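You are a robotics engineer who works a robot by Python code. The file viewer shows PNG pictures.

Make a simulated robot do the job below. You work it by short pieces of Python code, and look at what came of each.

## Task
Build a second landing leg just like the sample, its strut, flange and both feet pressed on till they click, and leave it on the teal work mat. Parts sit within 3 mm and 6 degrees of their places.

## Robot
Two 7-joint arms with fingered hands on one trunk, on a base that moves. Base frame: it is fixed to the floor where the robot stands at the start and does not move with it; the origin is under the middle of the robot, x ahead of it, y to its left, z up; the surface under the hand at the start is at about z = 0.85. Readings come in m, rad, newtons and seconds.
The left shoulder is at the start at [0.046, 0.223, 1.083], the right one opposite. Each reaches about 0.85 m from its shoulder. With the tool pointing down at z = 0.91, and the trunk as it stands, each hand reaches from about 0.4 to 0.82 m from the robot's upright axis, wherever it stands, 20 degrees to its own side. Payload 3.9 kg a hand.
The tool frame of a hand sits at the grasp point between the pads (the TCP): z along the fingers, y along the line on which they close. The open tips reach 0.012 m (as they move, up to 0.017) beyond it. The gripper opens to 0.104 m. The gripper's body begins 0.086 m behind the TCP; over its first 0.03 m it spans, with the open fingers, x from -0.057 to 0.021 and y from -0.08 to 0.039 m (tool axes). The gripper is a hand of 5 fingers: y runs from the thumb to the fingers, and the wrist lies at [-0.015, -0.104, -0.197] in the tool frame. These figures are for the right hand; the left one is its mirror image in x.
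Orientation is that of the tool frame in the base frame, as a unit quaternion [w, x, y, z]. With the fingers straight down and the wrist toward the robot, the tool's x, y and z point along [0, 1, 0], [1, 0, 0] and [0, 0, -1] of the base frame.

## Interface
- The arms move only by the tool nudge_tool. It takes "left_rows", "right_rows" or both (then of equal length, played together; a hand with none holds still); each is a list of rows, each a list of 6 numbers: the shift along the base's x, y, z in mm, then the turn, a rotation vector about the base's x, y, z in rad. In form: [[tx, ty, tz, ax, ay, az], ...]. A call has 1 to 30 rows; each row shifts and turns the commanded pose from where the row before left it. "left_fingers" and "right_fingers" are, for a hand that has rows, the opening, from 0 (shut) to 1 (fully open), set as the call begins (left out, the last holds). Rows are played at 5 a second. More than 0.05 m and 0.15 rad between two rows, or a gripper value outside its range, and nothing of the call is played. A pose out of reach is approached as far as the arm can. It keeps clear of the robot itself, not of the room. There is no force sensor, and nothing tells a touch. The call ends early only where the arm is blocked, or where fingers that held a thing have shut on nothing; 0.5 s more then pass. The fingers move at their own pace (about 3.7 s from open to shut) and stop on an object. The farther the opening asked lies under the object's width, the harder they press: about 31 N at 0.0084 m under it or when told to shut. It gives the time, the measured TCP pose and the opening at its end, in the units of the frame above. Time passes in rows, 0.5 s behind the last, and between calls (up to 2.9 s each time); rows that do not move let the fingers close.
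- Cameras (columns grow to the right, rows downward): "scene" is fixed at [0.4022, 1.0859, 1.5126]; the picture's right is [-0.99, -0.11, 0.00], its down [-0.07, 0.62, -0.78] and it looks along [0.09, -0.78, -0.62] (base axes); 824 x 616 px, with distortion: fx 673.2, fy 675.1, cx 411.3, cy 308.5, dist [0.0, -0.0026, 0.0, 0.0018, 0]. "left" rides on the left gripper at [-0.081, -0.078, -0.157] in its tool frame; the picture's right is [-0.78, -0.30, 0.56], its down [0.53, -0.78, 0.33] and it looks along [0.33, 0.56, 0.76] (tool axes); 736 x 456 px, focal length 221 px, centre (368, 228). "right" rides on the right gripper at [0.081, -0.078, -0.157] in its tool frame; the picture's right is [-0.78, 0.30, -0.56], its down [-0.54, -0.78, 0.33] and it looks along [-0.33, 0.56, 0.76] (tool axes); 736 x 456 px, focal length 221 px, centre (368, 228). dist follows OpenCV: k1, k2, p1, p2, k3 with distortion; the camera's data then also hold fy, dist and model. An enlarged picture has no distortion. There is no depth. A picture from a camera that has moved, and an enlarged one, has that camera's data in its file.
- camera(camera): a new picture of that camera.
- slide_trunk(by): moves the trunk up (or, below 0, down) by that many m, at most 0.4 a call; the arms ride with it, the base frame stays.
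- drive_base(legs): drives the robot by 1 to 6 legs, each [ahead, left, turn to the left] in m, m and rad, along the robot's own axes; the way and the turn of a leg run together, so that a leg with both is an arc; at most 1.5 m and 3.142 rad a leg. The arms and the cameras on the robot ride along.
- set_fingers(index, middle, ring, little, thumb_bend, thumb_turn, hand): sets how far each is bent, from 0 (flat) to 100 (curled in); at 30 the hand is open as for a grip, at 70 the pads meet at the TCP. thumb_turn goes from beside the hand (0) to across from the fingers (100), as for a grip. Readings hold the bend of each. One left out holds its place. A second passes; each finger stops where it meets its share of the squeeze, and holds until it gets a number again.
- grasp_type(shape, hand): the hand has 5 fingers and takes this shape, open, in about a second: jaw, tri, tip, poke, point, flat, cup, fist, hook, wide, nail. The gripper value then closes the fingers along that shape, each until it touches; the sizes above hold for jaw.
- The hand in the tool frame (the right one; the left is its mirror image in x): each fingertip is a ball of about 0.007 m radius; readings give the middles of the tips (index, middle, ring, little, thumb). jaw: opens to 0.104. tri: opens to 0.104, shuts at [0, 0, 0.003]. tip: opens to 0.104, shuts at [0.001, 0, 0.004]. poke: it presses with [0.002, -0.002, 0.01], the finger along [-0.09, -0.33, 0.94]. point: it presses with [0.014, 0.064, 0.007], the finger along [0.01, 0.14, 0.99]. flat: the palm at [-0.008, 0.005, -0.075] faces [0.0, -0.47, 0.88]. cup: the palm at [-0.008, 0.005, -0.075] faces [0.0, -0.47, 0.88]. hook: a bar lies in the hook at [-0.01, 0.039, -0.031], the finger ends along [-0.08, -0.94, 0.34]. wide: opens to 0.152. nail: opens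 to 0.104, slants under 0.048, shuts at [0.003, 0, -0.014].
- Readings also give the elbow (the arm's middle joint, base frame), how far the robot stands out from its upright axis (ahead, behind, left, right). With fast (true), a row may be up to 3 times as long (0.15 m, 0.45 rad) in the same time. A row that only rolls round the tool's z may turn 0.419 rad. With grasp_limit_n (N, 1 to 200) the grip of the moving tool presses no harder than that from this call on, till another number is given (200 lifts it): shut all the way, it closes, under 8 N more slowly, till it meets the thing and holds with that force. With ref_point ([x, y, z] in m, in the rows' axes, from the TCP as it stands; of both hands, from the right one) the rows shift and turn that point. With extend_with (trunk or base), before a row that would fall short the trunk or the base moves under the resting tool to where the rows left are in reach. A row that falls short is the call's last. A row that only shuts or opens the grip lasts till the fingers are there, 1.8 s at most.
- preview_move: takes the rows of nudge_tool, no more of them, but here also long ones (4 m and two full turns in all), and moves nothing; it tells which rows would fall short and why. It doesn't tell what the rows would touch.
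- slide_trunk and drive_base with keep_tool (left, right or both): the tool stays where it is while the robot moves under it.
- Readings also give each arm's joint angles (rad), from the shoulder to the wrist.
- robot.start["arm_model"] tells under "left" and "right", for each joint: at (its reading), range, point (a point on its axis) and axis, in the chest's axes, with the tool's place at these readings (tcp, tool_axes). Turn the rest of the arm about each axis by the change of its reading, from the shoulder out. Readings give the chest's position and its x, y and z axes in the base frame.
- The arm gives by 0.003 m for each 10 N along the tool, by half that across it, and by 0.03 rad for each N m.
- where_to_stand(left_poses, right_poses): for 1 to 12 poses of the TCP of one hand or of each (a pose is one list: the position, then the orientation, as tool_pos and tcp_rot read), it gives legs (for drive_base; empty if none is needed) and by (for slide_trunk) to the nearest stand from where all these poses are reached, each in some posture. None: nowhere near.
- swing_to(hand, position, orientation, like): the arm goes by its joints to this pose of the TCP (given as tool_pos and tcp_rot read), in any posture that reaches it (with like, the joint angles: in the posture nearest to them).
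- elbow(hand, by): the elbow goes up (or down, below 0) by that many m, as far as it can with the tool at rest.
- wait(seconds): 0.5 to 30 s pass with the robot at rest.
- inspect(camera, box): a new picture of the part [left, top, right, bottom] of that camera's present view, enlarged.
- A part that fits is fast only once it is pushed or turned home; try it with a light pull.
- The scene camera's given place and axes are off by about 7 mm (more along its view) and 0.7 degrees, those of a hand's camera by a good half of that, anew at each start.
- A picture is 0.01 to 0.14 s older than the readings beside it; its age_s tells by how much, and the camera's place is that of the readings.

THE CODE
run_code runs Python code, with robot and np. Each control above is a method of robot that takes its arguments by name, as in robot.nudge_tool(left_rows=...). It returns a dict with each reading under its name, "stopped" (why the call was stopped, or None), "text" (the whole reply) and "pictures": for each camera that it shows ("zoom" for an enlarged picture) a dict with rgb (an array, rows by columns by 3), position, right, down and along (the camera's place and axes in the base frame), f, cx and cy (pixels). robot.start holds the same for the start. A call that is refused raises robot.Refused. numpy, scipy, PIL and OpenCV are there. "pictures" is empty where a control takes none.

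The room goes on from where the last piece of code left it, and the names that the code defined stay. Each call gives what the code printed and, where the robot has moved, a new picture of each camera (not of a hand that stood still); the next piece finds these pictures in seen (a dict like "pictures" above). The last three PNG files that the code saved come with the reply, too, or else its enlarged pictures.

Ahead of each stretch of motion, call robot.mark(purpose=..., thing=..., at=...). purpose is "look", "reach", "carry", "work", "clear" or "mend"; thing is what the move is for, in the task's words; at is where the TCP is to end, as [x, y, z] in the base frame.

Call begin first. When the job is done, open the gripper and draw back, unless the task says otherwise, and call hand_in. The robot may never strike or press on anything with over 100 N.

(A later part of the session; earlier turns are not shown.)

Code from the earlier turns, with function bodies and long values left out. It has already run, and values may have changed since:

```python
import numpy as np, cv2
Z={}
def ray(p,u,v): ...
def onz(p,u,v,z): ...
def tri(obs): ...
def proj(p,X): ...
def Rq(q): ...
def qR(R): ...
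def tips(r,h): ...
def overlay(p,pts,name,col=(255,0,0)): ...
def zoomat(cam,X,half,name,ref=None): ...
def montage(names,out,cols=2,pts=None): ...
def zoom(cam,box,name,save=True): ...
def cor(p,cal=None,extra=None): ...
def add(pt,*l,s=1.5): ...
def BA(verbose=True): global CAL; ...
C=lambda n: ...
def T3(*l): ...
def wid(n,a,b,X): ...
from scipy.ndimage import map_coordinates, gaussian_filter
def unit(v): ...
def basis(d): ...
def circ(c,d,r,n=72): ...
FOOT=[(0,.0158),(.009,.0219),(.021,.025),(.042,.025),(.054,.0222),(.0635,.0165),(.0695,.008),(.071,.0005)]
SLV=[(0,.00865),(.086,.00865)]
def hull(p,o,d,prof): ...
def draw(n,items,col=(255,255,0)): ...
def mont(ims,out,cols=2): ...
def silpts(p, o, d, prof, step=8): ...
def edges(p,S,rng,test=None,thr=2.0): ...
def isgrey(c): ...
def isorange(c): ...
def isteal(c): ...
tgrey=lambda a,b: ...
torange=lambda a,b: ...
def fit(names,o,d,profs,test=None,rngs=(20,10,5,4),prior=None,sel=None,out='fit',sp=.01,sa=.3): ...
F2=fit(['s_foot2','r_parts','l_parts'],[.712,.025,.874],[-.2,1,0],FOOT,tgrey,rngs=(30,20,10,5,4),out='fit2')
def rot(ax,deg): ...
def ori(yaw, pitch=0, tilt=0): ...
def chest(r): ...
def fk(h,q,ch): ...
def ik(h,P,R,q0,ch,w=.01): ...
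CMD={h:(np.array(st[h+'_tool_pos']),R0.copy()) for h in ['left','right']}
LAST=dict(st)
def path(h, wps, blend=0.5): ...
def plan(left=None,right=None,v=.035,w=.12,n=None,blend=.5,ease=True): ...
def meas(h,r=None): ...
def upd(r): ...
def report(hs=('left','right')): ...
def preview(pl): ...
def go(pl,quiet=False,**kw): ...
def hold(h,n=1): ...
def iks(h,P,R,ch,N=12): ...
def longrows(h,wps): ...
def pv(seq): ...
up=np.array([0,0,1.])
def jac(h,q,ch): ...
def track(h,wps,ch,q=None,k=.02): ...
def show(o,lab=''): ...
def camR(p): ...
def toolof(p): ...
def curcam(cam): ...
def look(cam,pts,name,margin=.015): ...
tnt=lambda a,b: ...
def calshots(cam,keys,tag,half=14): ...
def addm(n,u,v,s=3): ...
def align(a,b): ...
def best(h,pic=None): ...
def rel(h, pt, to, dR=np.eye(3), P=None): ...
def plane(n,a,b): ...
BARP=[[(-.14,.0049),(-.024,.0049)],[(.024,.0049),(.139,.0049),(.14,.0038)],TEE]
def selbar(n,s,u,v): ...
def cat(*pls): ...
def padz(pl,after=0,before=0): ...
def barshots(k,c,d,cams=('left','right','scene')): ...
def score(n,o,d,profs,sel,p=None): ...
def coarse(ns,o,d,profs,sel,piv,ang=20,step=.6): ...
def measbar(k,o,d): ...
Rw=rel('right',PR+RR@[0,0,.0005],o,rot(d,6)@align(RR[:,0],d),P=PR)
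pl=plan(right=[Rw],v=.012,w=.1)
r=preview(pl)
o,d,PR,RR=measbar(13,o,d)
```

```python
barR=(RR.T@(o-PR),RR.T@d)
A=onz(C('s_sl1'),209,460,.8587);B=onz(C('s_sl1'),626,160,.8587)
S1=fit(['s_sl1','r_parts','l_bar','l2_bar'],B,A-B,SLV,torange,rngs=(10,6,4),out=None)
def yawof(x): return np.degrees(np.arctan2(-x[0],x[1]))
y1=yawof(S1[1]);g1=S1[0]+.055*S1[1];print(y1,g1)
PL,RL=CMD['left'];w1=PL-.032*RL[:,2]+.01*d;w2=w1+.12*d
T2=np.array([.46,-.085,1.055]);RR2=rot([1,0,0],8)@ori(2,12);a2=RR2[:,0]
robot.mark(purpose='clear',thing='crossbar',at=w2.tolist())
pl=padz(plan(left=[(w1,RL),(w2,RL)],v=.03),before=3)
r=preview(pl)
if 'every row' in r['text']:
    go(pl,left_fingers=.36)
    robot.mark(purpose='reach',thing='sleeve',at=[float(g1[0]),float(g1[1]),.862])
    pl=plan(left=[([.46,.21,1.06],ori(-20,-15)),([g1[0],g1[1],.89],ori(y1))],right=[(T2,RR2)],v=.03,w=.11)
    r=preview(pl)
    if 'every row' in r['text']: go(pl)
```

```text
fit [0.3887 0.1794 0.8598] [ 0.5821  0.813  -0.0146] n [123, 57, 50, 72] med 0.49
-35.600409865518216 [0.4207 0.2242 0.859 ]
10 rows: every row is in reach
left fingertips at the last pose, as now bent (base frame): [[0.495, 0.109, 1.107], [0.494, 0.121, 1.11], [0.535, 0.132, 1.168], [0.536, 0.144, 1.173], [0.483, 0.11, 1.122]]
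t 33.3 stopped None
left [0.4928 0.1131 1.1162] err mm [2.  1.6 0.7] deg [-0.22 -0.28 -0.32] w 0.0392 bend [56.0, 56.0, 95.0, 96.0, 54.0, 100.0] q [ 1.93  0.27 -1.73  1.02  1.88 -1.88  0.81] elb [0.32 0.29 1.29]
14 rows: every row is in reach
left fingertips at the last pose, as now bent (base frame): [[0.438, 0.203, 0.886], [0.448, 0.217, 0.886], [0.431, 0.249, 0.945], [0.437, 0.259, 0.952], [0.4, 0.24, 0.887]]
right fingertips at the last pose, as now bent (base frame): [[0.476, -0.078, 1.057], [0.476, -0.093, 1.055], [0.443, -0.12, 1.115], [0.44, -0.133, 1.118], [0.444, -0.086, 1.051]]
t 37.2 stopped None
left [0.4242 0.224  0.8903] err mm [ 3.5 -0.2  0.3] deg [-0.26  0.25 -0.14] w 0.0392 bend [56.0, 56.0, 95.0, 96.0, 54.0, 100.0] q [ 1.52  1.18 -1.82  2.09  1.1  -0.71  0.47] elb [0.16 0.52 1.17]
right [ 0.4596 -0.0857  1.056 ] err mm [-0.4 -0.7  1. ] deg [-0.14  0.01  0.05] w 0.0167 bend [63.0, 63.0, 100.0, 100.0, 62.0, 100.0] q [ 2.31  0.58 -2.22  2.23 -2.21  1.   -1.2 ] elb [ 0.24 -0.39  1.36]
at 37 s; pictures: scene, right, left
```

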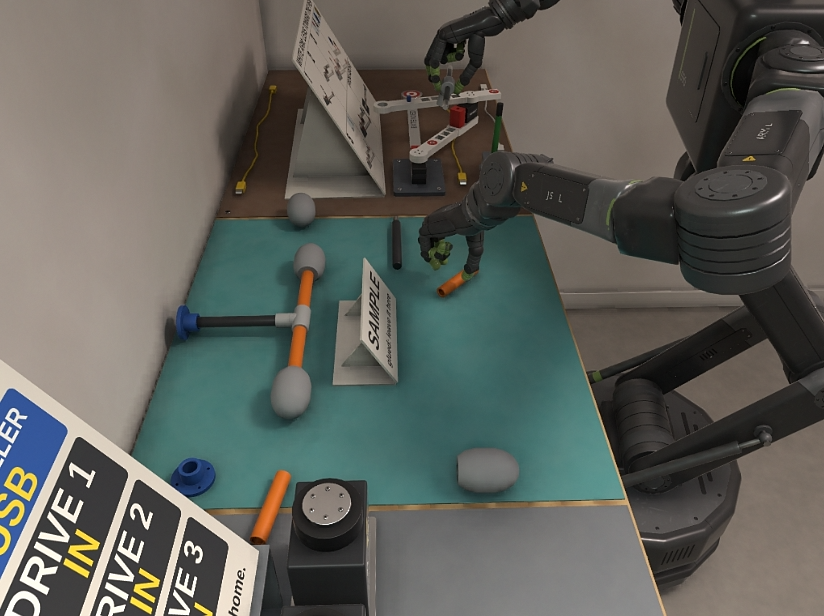

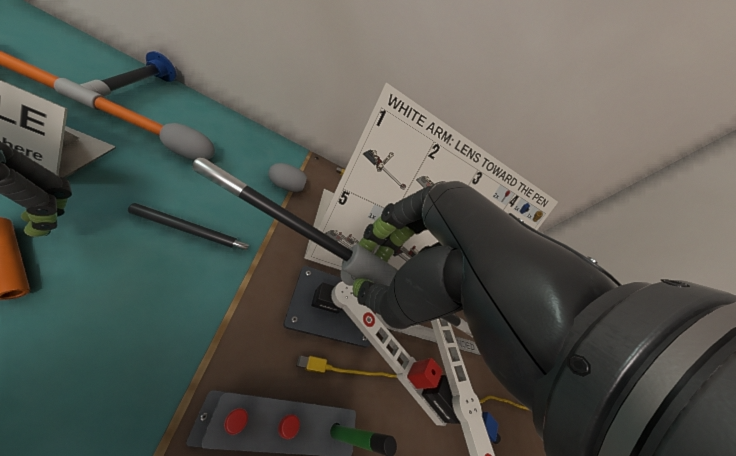

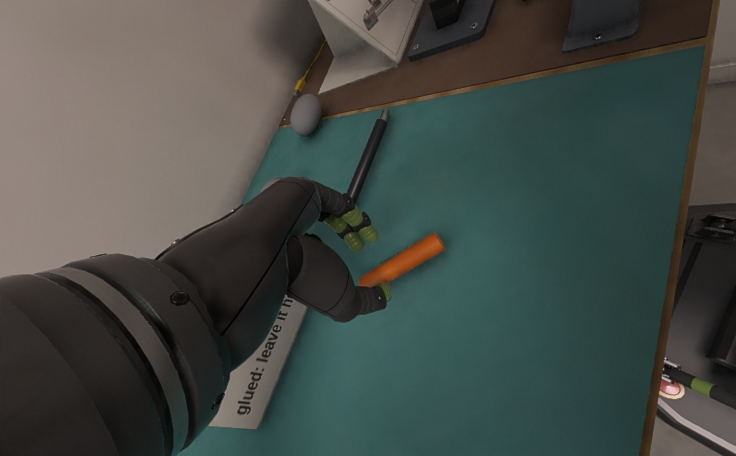

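```python
look('left',[S1[0],S1[0]+.07*S1[1]],'l14');look('scene',[S1[0],S1[0]+.086*S1[1]],'s14')
S1=fit(['l14','s_sl1'],*S1,SLV,torange,rngs=(12,6,4),prior=lambda o,d:[d[2]/.005])
g1=S1[0]+.055*S1[1];P=best('left','l14')[0];print(g1,P)
w=(CMD['left'][0]+np.r_[g1[:2],.8612]-P,ori(yawof(S1[1])))
go(plan(left=[w],v=.012));print(LAST['left_fingertips'])
look('left',[S1[0],S1[0]+.07*S1[1]],'l15',.025)
o,d=fit(['l15'],*S1,SLV,torange,rngs=(12,6,4),prior=lambda o,d:[d[2]/.005,(o[2]-.859)/.0005]);P,R=toolof(Z['l15']);print('in L',R.T@(o+.055*d-P),R.T@d)
```

```text
fit [0.3888 0.178  0.8586] [ 0.5745  0.8185 -0.001 ] n [17, 118] med 0.2
[0.4204 0.223  0.8585] [0.4246 0.223  0.8901]
t 38.5 stopped None
left [0.418  0.2233 0.8622] err mm [ 1.5 -0.8  1.1] deg [-0.1  -0.05 -0.07] w 0.0392 bend [56.0, 56.0, 95.0, 96.0, 54.0, 100.0] q [ 1.44  1.18 -1.83  2.09  0.97 -0.66  0.55] elb [0.16 0.52 1.16]
[[-0.0075, 0.026, 0.0042], [0.0087, 0.0264, 0.0038], [0.025, -0.0068, -0.0542], [0.0368, -0.0083, -0.0613], [0.0004, -0.0268, 0.0031]]
fit [0.3871 0.1791 0.8591] [0.5748 0.8183 0.0004] n [115] med 0.5
in L [0.0017 0.0009 0.0033] [ 1.     -0.0027 -0.0032]
at 39 s; pictures: scene, left, fit.png
```

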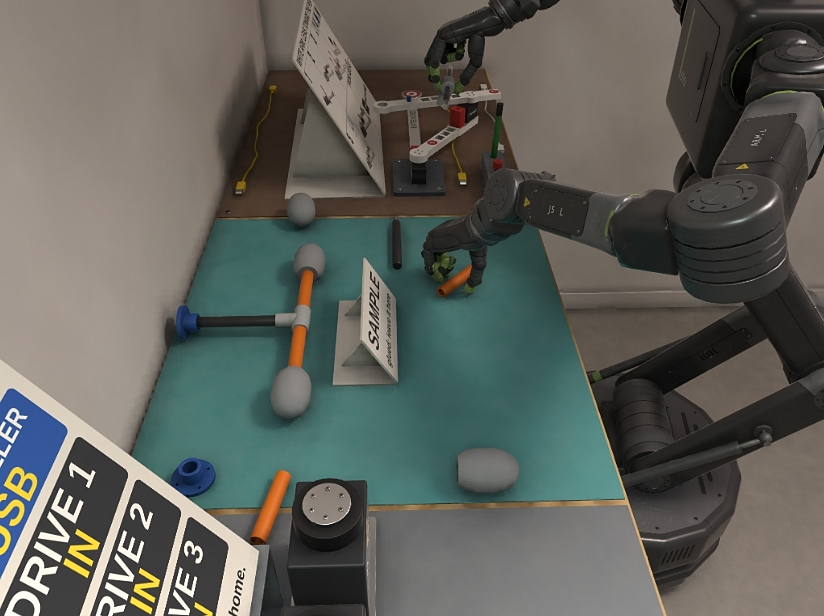

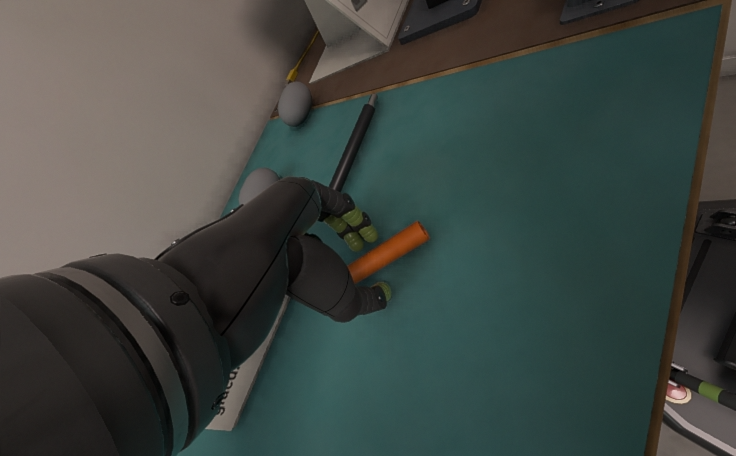

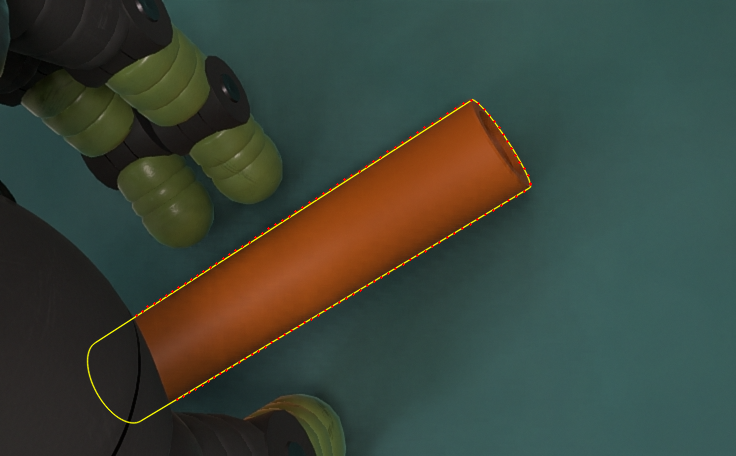

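```python
go(padz(plan(left=[(CMD['left'][0]-.001*up,CMD['left'][1])],n=1),5),left_fingers=.06,grasp_limit_n=10)
print([LAST['left_fingertips'][k] for k in (0,1,4)],LAST['right_gripper_width'])
def measslv(k,o,d,cams=('left','scene'),rngs=(20,12,6,4),**kw):
    ns=[]
    for cam in cams: n='%s%s_s'%(cam[0],k);look(cam,[o,o+.086*d],n,.025);ns.append(n)
    o,d=fit(ns,o,d,SLV,torange,rngs=rngs,**kw);P,R=toolof(Z[ns[0]]);print('sleeve in L',R.T@(o-P),R.T@d,'at grip',R.T@(o+.055*d-P));return o,d,P,R
o,d,P,R=measslv(16,o,d)
```

```text
t 40.2 stopped None
left [0.4165 0.2235 0.8618] err mm [ 0.  -0.6  1.7] deg [-0.1  -0.05 -0.07] w 0.0148 bend [67.0, 67.0, 100.0, 100.0, 63.0, 100.0] q [ 1.44  1.18 -1.83  2.09  0.97 -0.66  0.55] elb [0.16 0.52 1.16]
[[-0.0091, 0.0121, 0.0041], [0.0089, 0.0122, 0.0029], [0.0007, -0.0163, 0.0021]] 0.0168
fit [0.3868 0.1807 0.8572] [0.5538 0.8325 0.0182] n [87, 91] med 0.58
sleeve in L [-0.0522 -0.0009  0.0045] [ 0.9994 -0.028  -0.0201] at grip [ 0.0027 -0.0024  0.0034]
at 40 s; pictures: scene, left, fit.png
```

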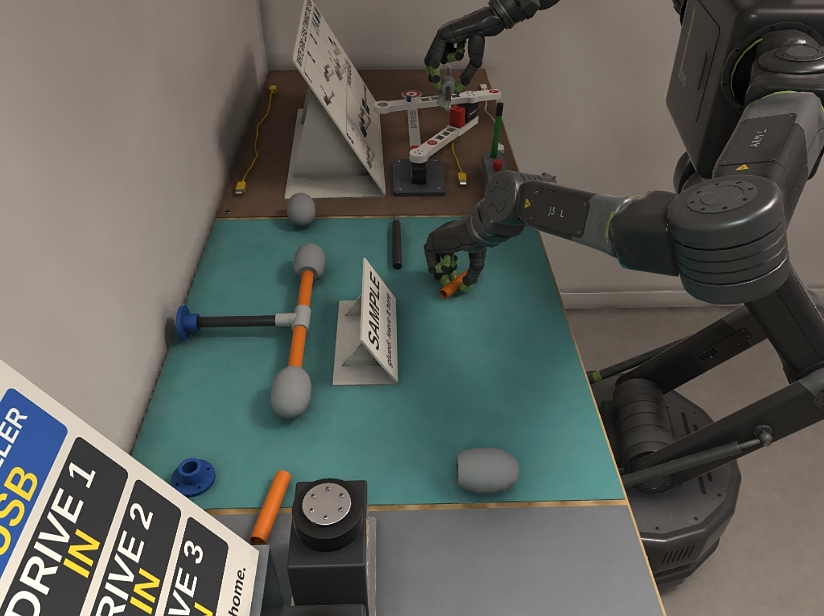

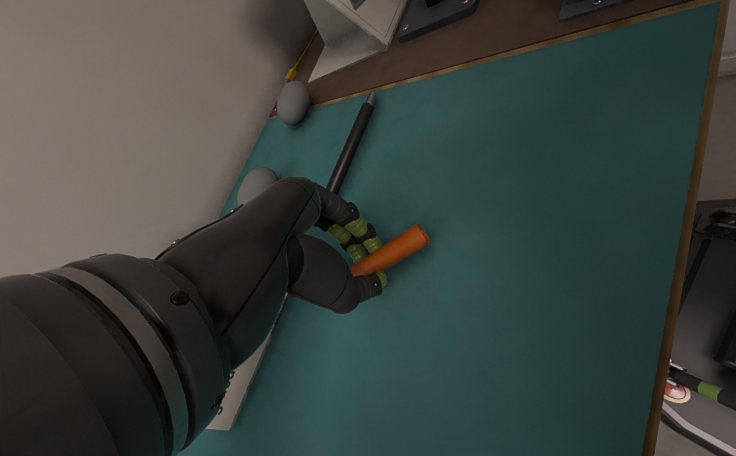

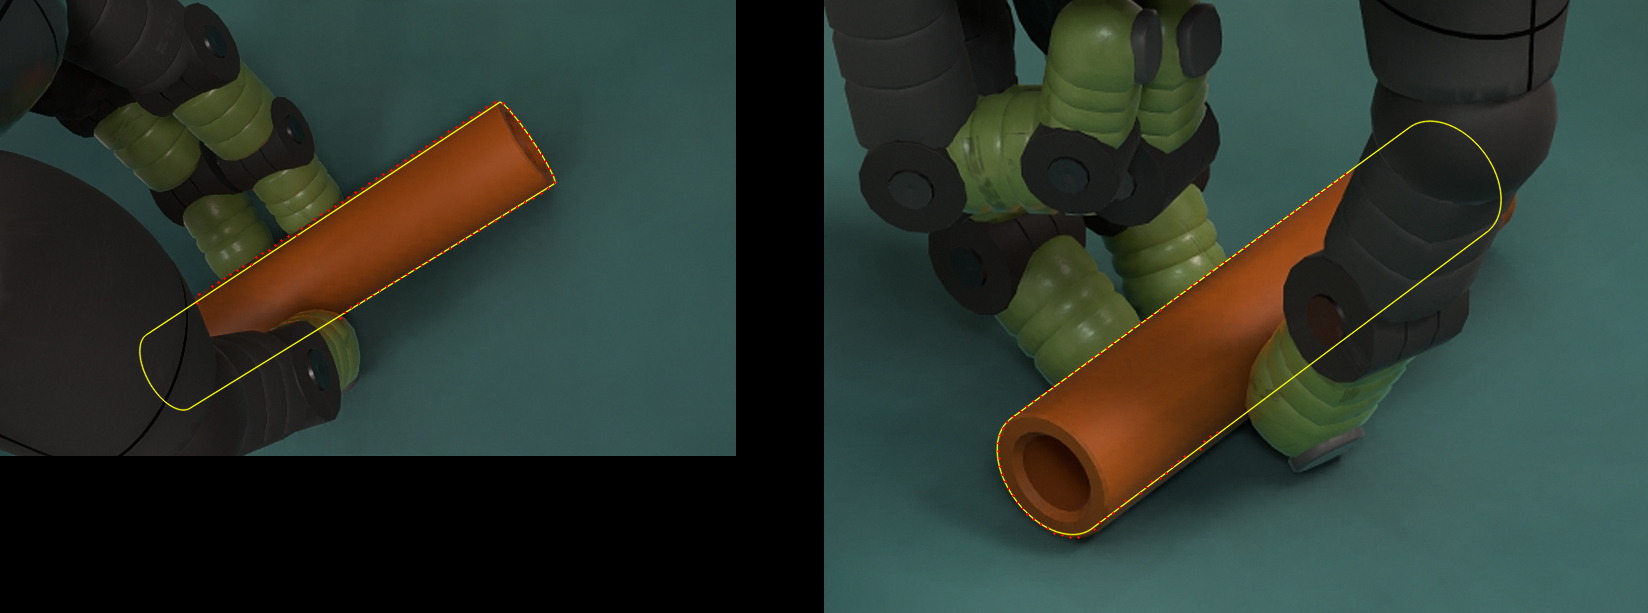

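```python
SLV=[(0,.0084),(.0005,.0089),(.0855,.0089),(.086,.0084)]
slvL=(np.array([-.0525,-.001,.0035]),unit([1,-.025,0]))
PR,RR=meas('right');bo=PR+RR@barR[0];bd=RR@barR[1]
RLi=rot([1,0,0],8)@ori(2,-35);RLi=align(RLi@slvL[1],bd)@RLi
Pi=bo+(.14+.014)*bd-RLi@slvL[0]
robot.mark(purpose='carry',thing='sleeve',at=(Pi-.125*bd).tolist())
PL,RL=CMD['left']
print(pv([((PL+.05*up,RL),None),((Pi,RLi),None),((Pi-.13*bd,RLi),None)]))
pl=plan(left=[(PL+.04*up,RL),(Pi+.05*bd-.03*up,rot([1,0,0],6)@ori(-5,-28)),(Pi,RLi)],v=.025,w=.1)
r=preview(pl)
if 'every row' in r['text']:
    go(pl);print([LAST['left_fingertips'][k] for k in (0,1,4)],LAST['right_gripper_width'])
```

```text
every row is in reach
13 rows: every row is in reach
left fingertips at the last pose, as now bent (base frame): [[0.464, 0.111, 1.07], [0.465, 0.129, 1.072], [0.487, 0.138, 1.138], [0.489, 0.15, 1.144], [0.443, 0.118, 1.088]]
t 44.1 stopped None
left [0.459  0.1194 1.0816] err mm [2.8 0.6 0.8] deg [ 0.05  0.08 -0.27] w 0.0142 bend [67.0, 67.0, 100.0, 100.0, 63.0, 100.0] q [ 1.91  0.48 -1.67  1.48  1.75 -1.7   1.  ] elb [0.3  0.36 1.28]
[[-0.0094, 0.0115, 0.0041], [0.0091, 0.0123, 0.0042], [0.0007, -0.0163, 0.0021]] 0.0167
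at 44 s; pictures: scene, left
```

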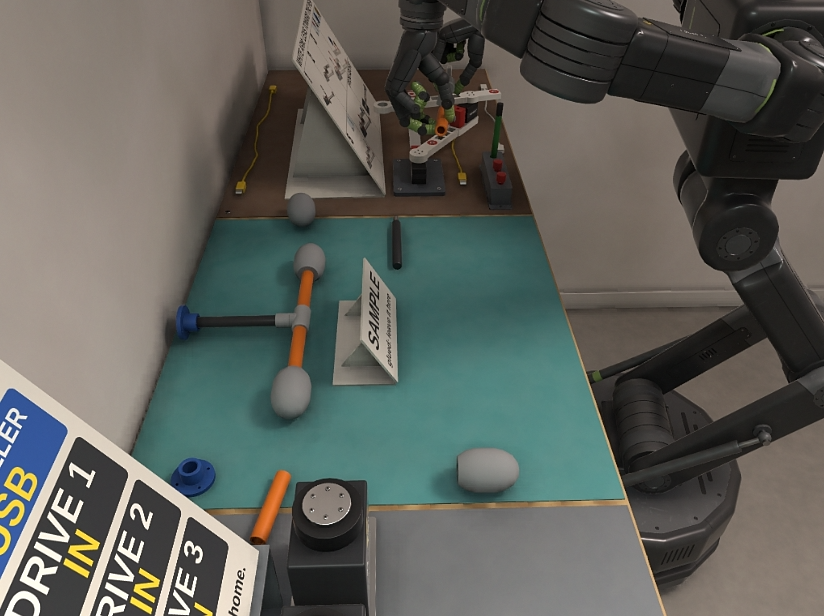

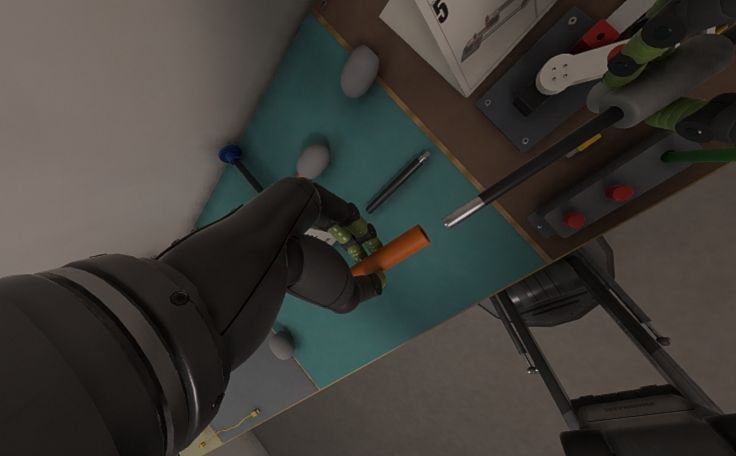

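```python
ARM=[(.024,.0049),(.139,.0049),(.14,.0038)]
def inworld(h,x):
    P,R=meas(h);return P+R@x[0],R@x[1]
def inhand(n,o,d):
    P,R=toolof(Z[n]);return R.T@(o-P),R.T@d
def pair(k,bar,part,prof,test,L=.086,cams=('left','right'),co=4,smax=.14,psel=None,smin=.026):
    bo,bd=bar;o,d=part;ns=[];nb=[]
    for cam in cams:
        n='%s%s_p'%(cam[0],k);look(cam,[bo+.105*bd,o+L*d],n,max(x[1] for x in prof)+.008);ns.append(n)
        n='%s%s_b'%(cam[0],k);look(cam,[bo+.02*bd,bo+.15*bd],n,.015);nb.append(n)
    sel=lambda n,s,u,v:smin<s<=smax+1e-4
    if co: bo,bd=coarse(nb,bo,bd,[ARM],sel,0,co,.3)
    bo,bd=fit(nb+ns,bo,bd,ARM,None,rngs=(10,8,5,3),sel=sel,out='fitb')
    o,d=fit(ns,o,d,prof,test,rngs=(24,12,6,4),out='fitp',sel=psel)
    e,f=basis(bd);tip=bo+.14*bd;gap=(o-tip)@d;off=o-gap*d-tip
    print('gap %.1f'%(gap*1000),'offset',(off*1000).round(2),'angle',np.degrees(np.cross(d,bd)).round(2))
    print('bar in R',*inhand('r%s_b'%k,bo,bd),'part in L',*inhand('l%s_p'%k,o,d))
    return bo,bd,o,d
bo,bd,o,d=pair(17,inworld('right',barR),inworld('left',slvL),SLV,torange)
```

```text
fit [ 0.459  -0.0883  1.0571] [-0.0424  0.9909  0.1277] n [148, 152, 86, 45] med 0.44
fit [0.4556 0.0677 1.0768] [-0.0194  0.9963  0.0841] n [72, 86] med 0.15
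gap 17.3 offset [2.85 0.03 0.32] angle [ 2.52 -0.06  1.32]
bar in R [-0.0008 -0.0015 -0.0029] [ 0.9999 -0.0116  0.0097] part in L [-0.0526 -0.0028  0.0015] [ 1.     -0.0026  0.008 ]
at 44 s; pictures: fitb.png, fitp.png
```

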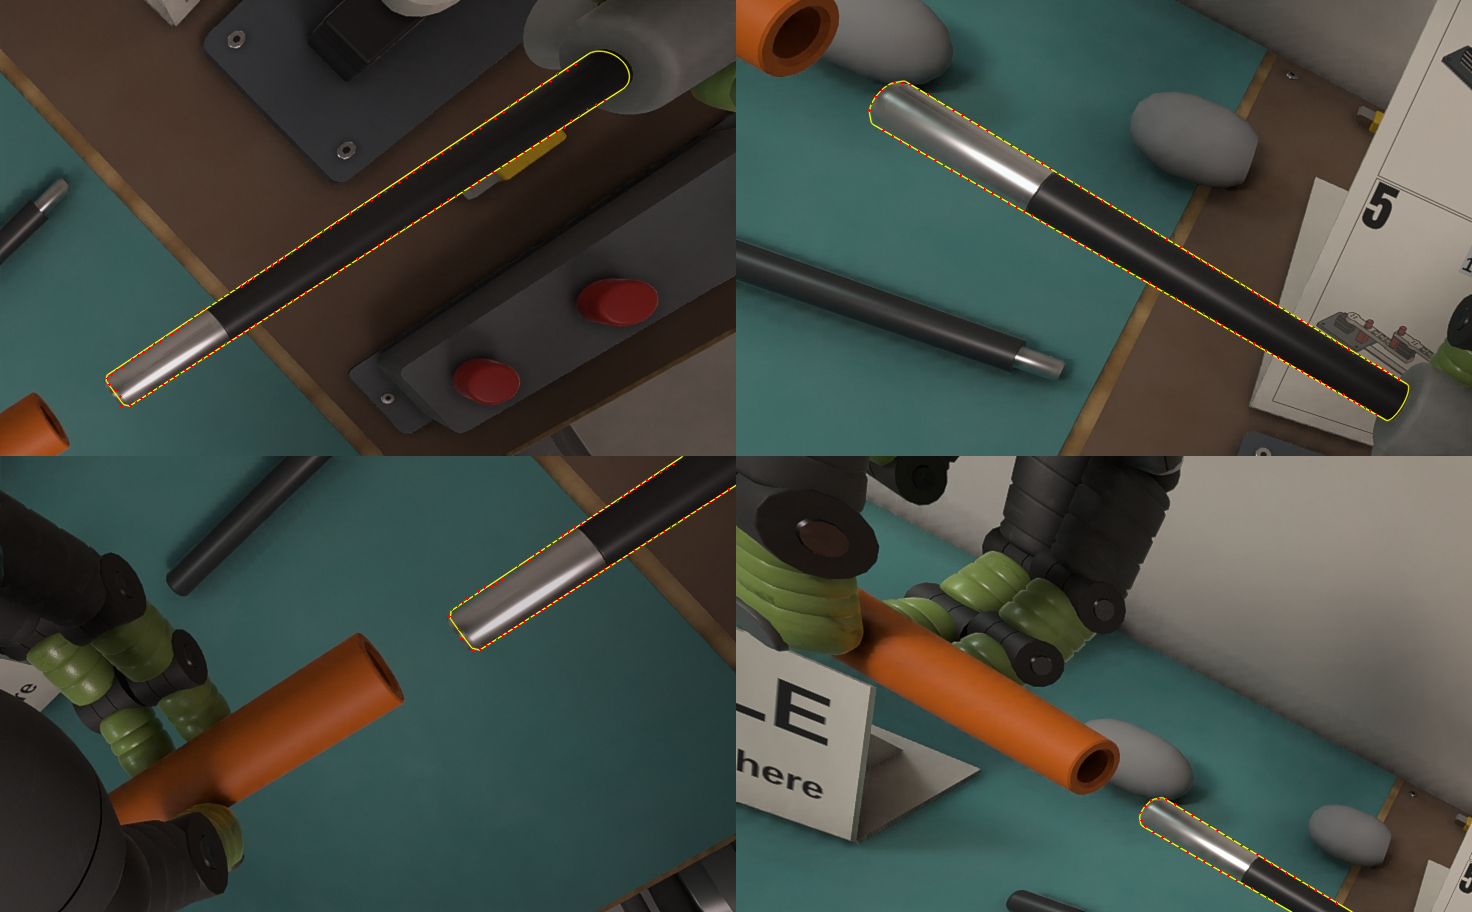

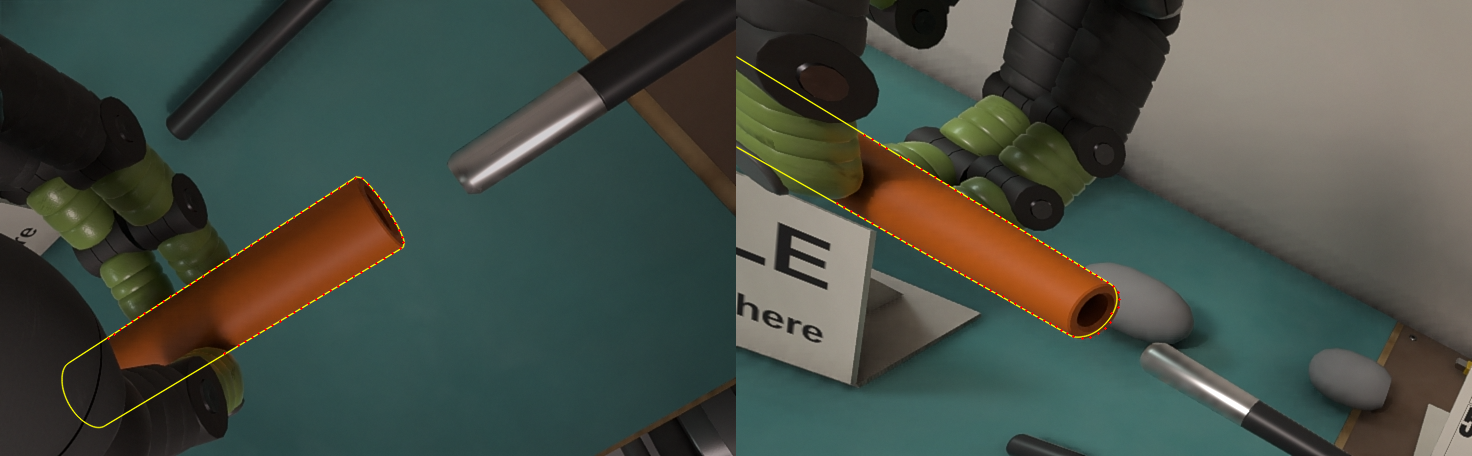

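```python
go(plan(left=[rel('left',o,bo+.143*bd,align(d,bd))],n=3))
slvL=inhand('l17_p',o,d)
bo,bd,o,d=pair(18,(bo,bd),inworld('left',slvL),SLV,torange,co=0)
```

```text
t 45.1 stopped None
left [0.4526 0.1048 1.081 ] err mm [ 0.2  0.5 -0.6] deg [-0.14  0.14 -0.11] w 0.0142 bend [67.0, 67.0, 100.0, 100.0, 63.0, 100.0] q [ 1.92  0.43 -1.67  1.48  1.75 -1.73  1.06] elb [0.31 0.34 1.28]
fit [ 0.4599 -0.0876  1.0559] [-0.0424  0.9909  0.1279] n [145, 146, 95, 48] med 0.41
fit [0.4522 0.0531 1.0744] [-0.0437  0.9912  0.1253] n [72, 87] med 0.08
gap 2.1 offset [-1.69 -0.11  0.25] angle [ 0.15  0.02 -0.07]
bar in R [-0.0002 -0.0009 -0.0016] [ 0.9999 -0.0115  0.0096] part in L [-0.0533 -0.0023  0.0023] [ 1.     -0.0016  0.0083]
at 45 s; pictures: scene, left, fitb.png, fitp.png
```

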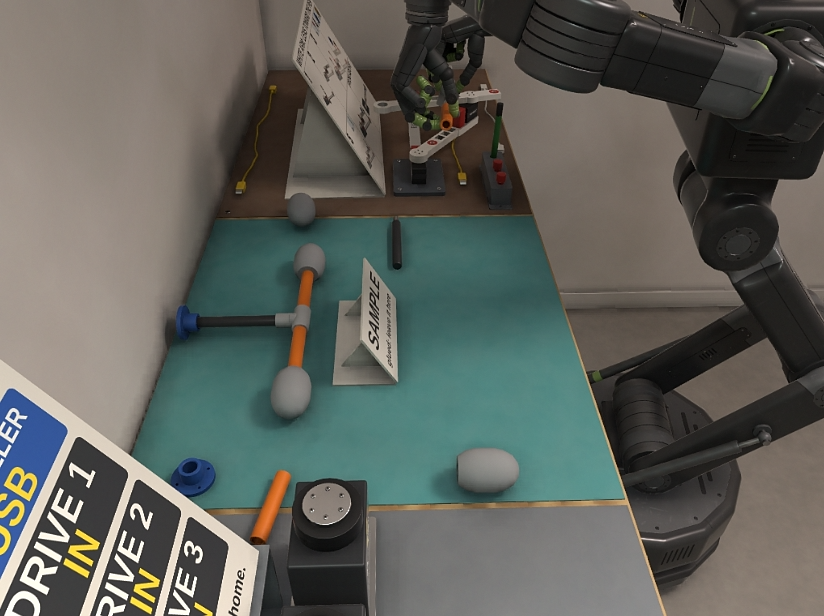

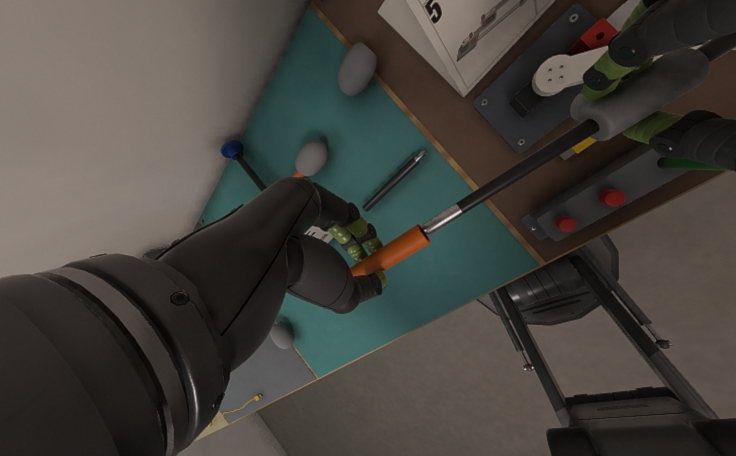

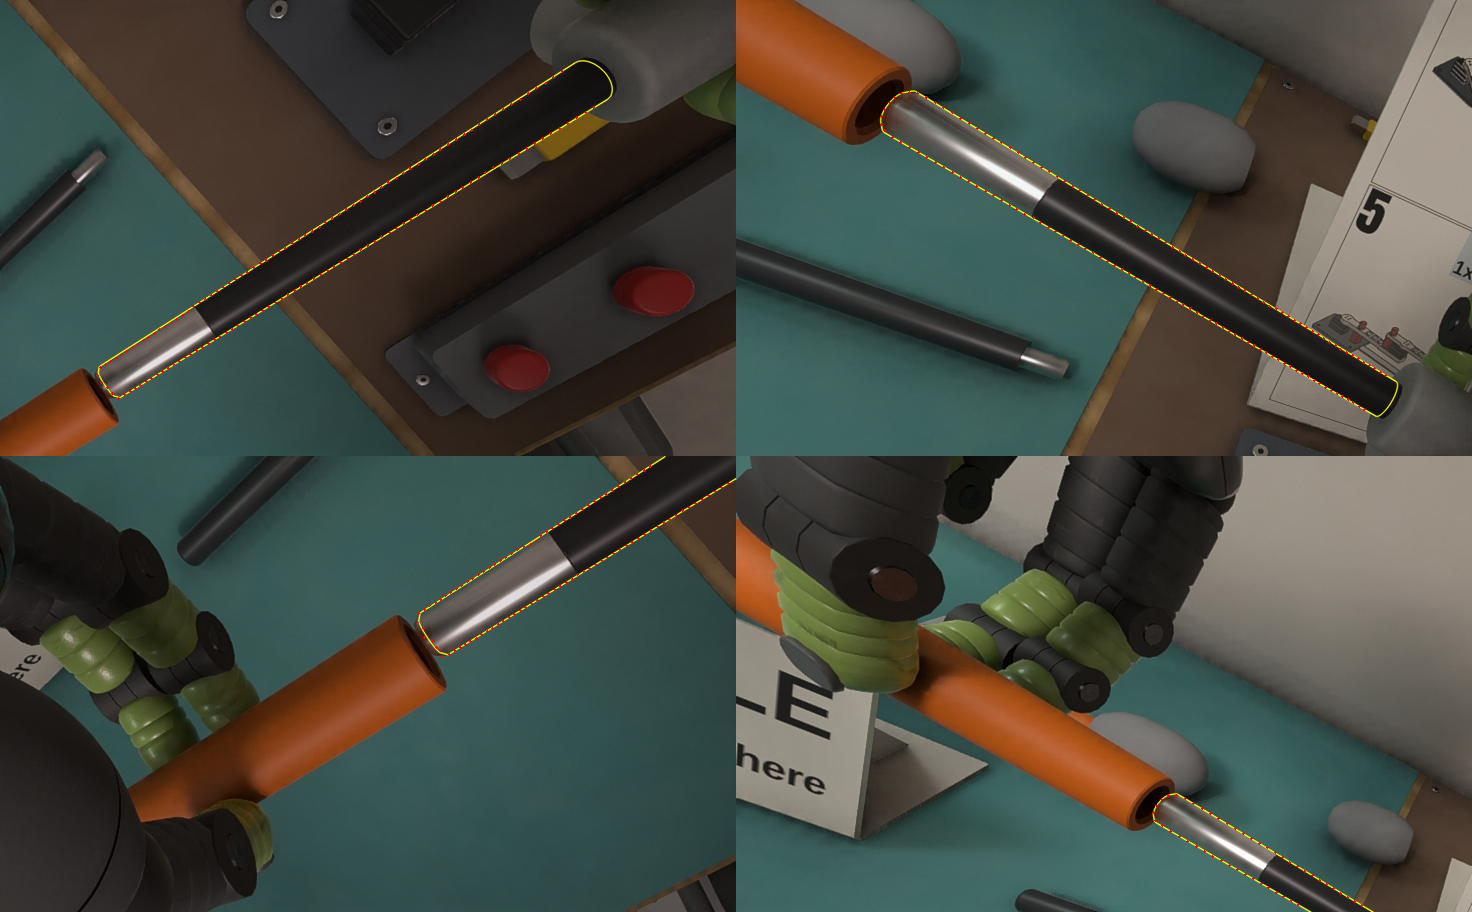

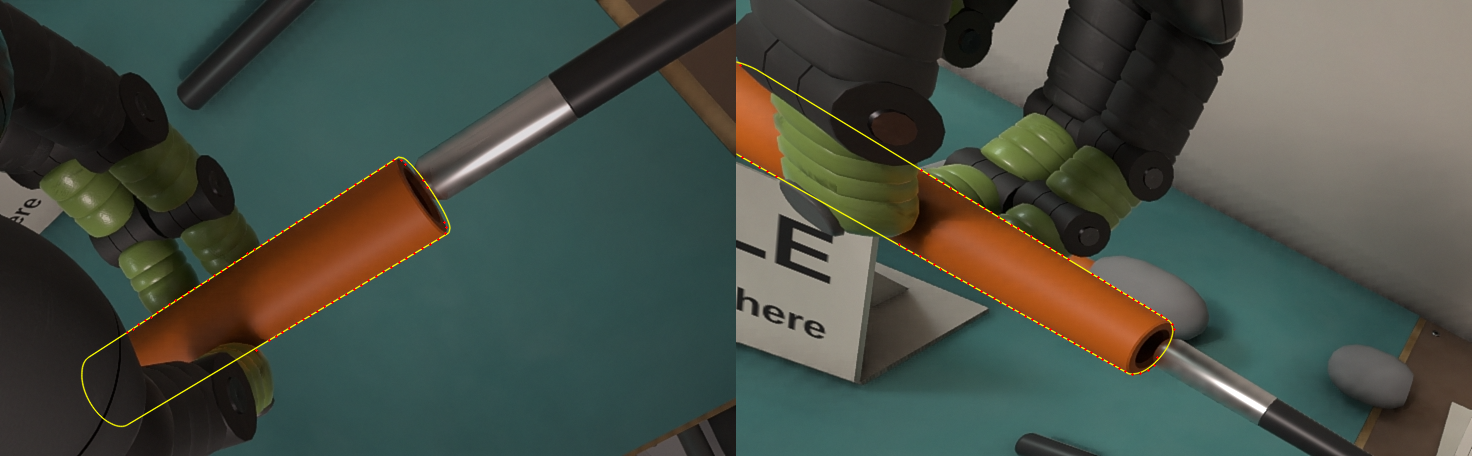

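```python
def steps(h,incs):
    P=CMD[h][0]+np.r_[np.zeros((1,3)),np.cumsum(incs,axis=0)]
    return {h:dict(P=P,R=np.tile(CMD[h][1],(len(P),1,1)),rows=np.c_[np.array(incs)*1000,np.zeros((len(incs),3))])}
def offs(bo,bd,o,d):
    tip=bo+.14*bd;gap=(o-tip)@d;return gap,o-gap*d-tip
gap,off=offs(bo,bd,o,d)
robot.mark(purpose='work',thing='sleeve',at=(CMD['left'][0]-.115*bd).tolist())
go(steps('left',[-off-.0005*bd,-.0015*bd,-.002*bd,-.003*bd,-.004*bd,-.005*bd]))
def quick(k,X,m=.06,cams=('left','right')):
    for cam in cams: look(cam,X,'%s%s_q'%(cam[0],k),m)
    mont([Z['%s%s_q'%(c[0],k)]['rgb'] for c in cams],'m')
quick(19,[bo+.03*bd,bo+.19*bd],.02)
o,d,P,R=measslv(19,*inworld('left',slvL),cams=('left','right'),out=None);print(offs(bo,bd,o,d),np.degrees(np.cross(d,bd)))
```

```text
t 46.8 stopped None
left [0.4554 0.089  1.0797] err mm [0.7 0.4 0.4] deg [-0.19  0.23  0.  ] w 0.0142 bend [67.0, 67.0, 100.0, 100.0, 63.0, 100.0] q [ 1.91  0.39 -1.67  1.45  1.75 -1.72  1.08] elb [0.32 0.33 1.28]
fit [0.4548 0.0379 1.0718] [-0.0426  0.9919  0.1193] n [79, 108] med 0.15
sleeve in L [-0.0509 -0.002   0.0031] [0.9999 0.0024 0.0134] at grip [ 0.0041 -0.0018  0.0039]
(np.float64(-0.013428708252984176), array([ 0.0003,  0.0001, -0.0004])) [ 0.4957  0.0224 -0.009 ]
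at 47 s; pictures: scene, left, m.png
```

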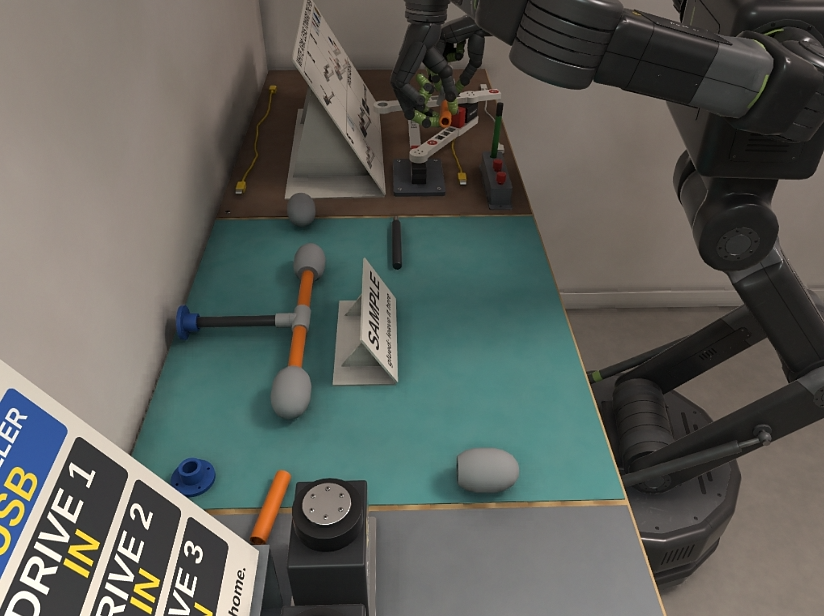

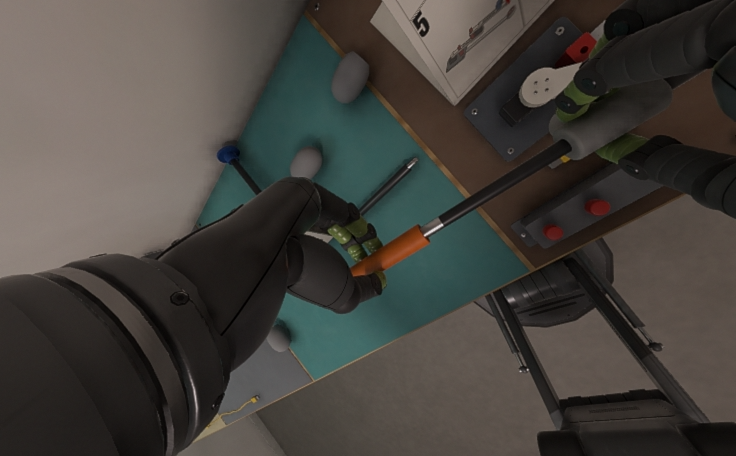

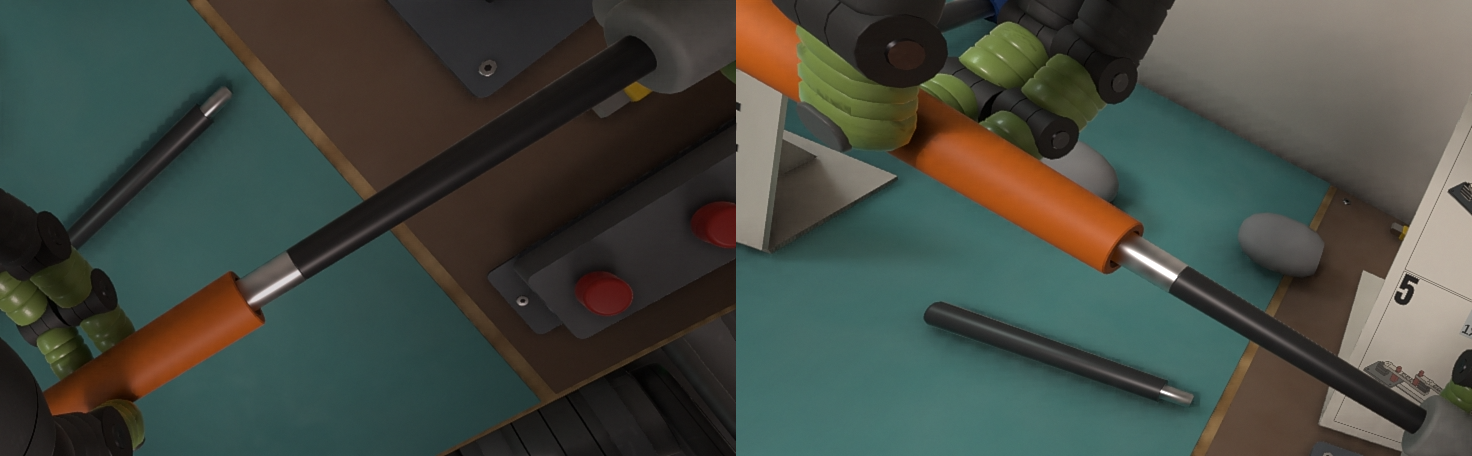

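```python
pl=plan(left=[(CMD['left'][0]-.102*bd,CMD['left'][1])],v=.01)
r=preview(pl)
if 'every row' in r['text']:
    go(pl);report(['right']);quick(20,[bo,bo+.15*bd],.025)
```

```text
12 rows: every row is in reach
left fingertips at the last pose, as now bent (base frame): [[0.467, -0.019, 1.055], [0.467, -0.002, 1.057], [0.492, 0.006, 1.125], [0.494, 0.018, 1.131], [0.446, -0.014, 1.073]]
t 49.7 stopped None
left [ 0.4612 -0.0119  1.0659] err mm [ 2.2  0.6 -0.4] deg [-0.12  0.31 -0.02] w 0.0141 bend [67.0, 67.0, 100.0, 100.0, 62.0, 100.0] q [ 1.87  0.1  -1.66  1.22  1.75 -1.71  1.14] elb [0.34 0.24 1.27]
t 49.7 stopped None
right [ 0.4596 -0.0878  1.0561] err mm [-0.4 -2.8  1.1] deg [-0.14  0.01  0.05] w 0.0167 bend [63.0, 64.0, 100.0, 100.0, 62.0, 100.0] q [ 2.3   0.58 -2.22  2.23 -2.22  1.   -1.2 ] elb [ 0.24 -0.39  1.36]
at 50 s; pictures: scene, left, m.png
```

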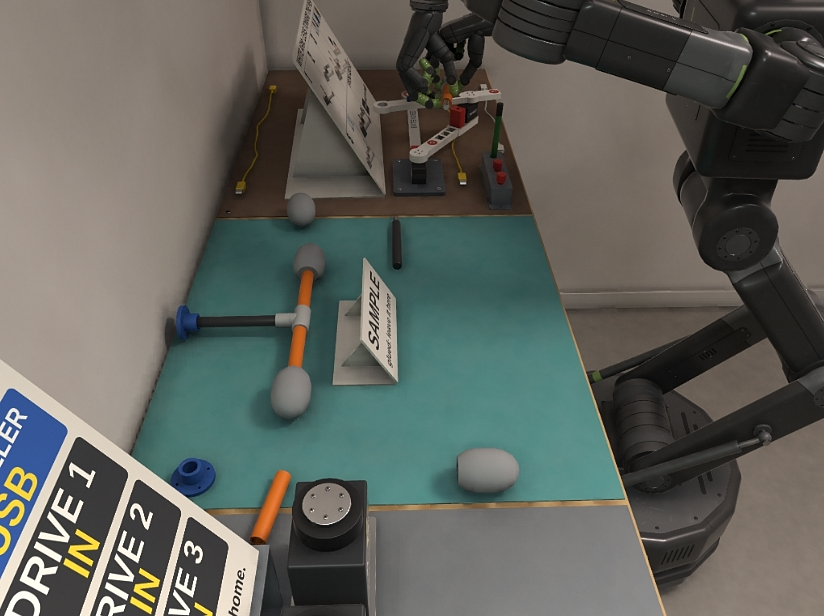

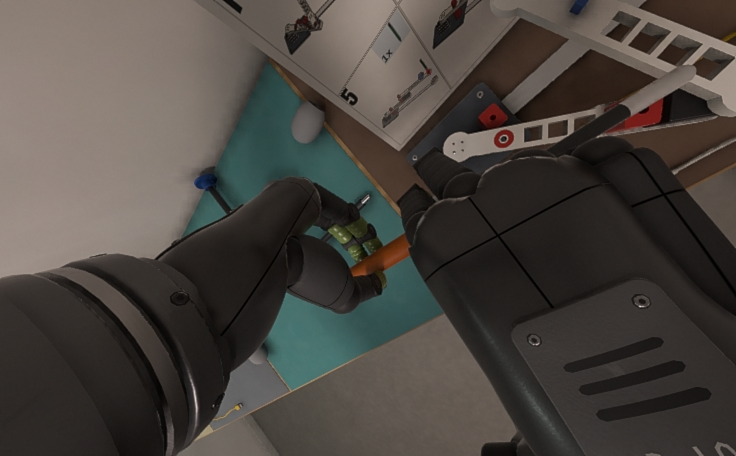

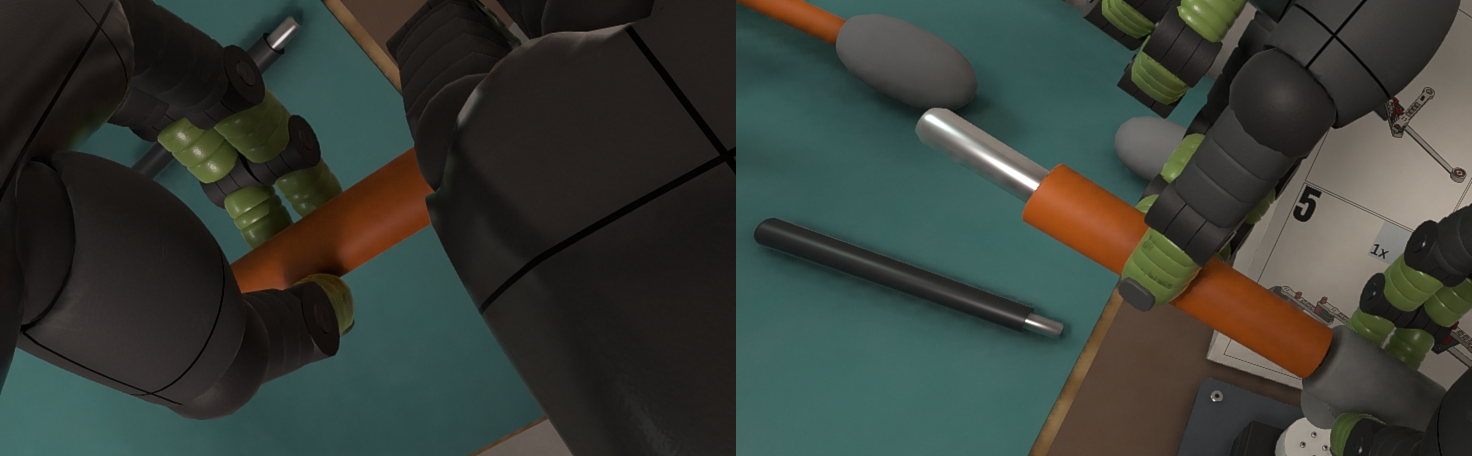

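```python
look('right',[F2[0],F2[0]+.07*F2[1]],'r20_f',.035);look('left',[F2[0],F2[0]+.07*F2[1]],'l20_f',.035)
F2=fit(['s_foot2','r20_f','l20_f'],*F2,FOOT,tgrey,rngs=(20,10,5,4),prior=lambda o,d:[d[2]/.005],out='fit')
P,R=meas('left');X=P+R@[.025,.01,-.04]
look('right',X,'r20_k',.04);look('scene',X,'s20_k',.04);mont([Z['r20_k']['rgb'],Z['s20_k']['rgb']],'m')
```

```text
fit [0.7142 0.0273 0.873 ] [-0.2629  0.9648  0.0005] n [101, 73, 68] med 0.49
at 50 s; pictures: fit.png, m.png
```

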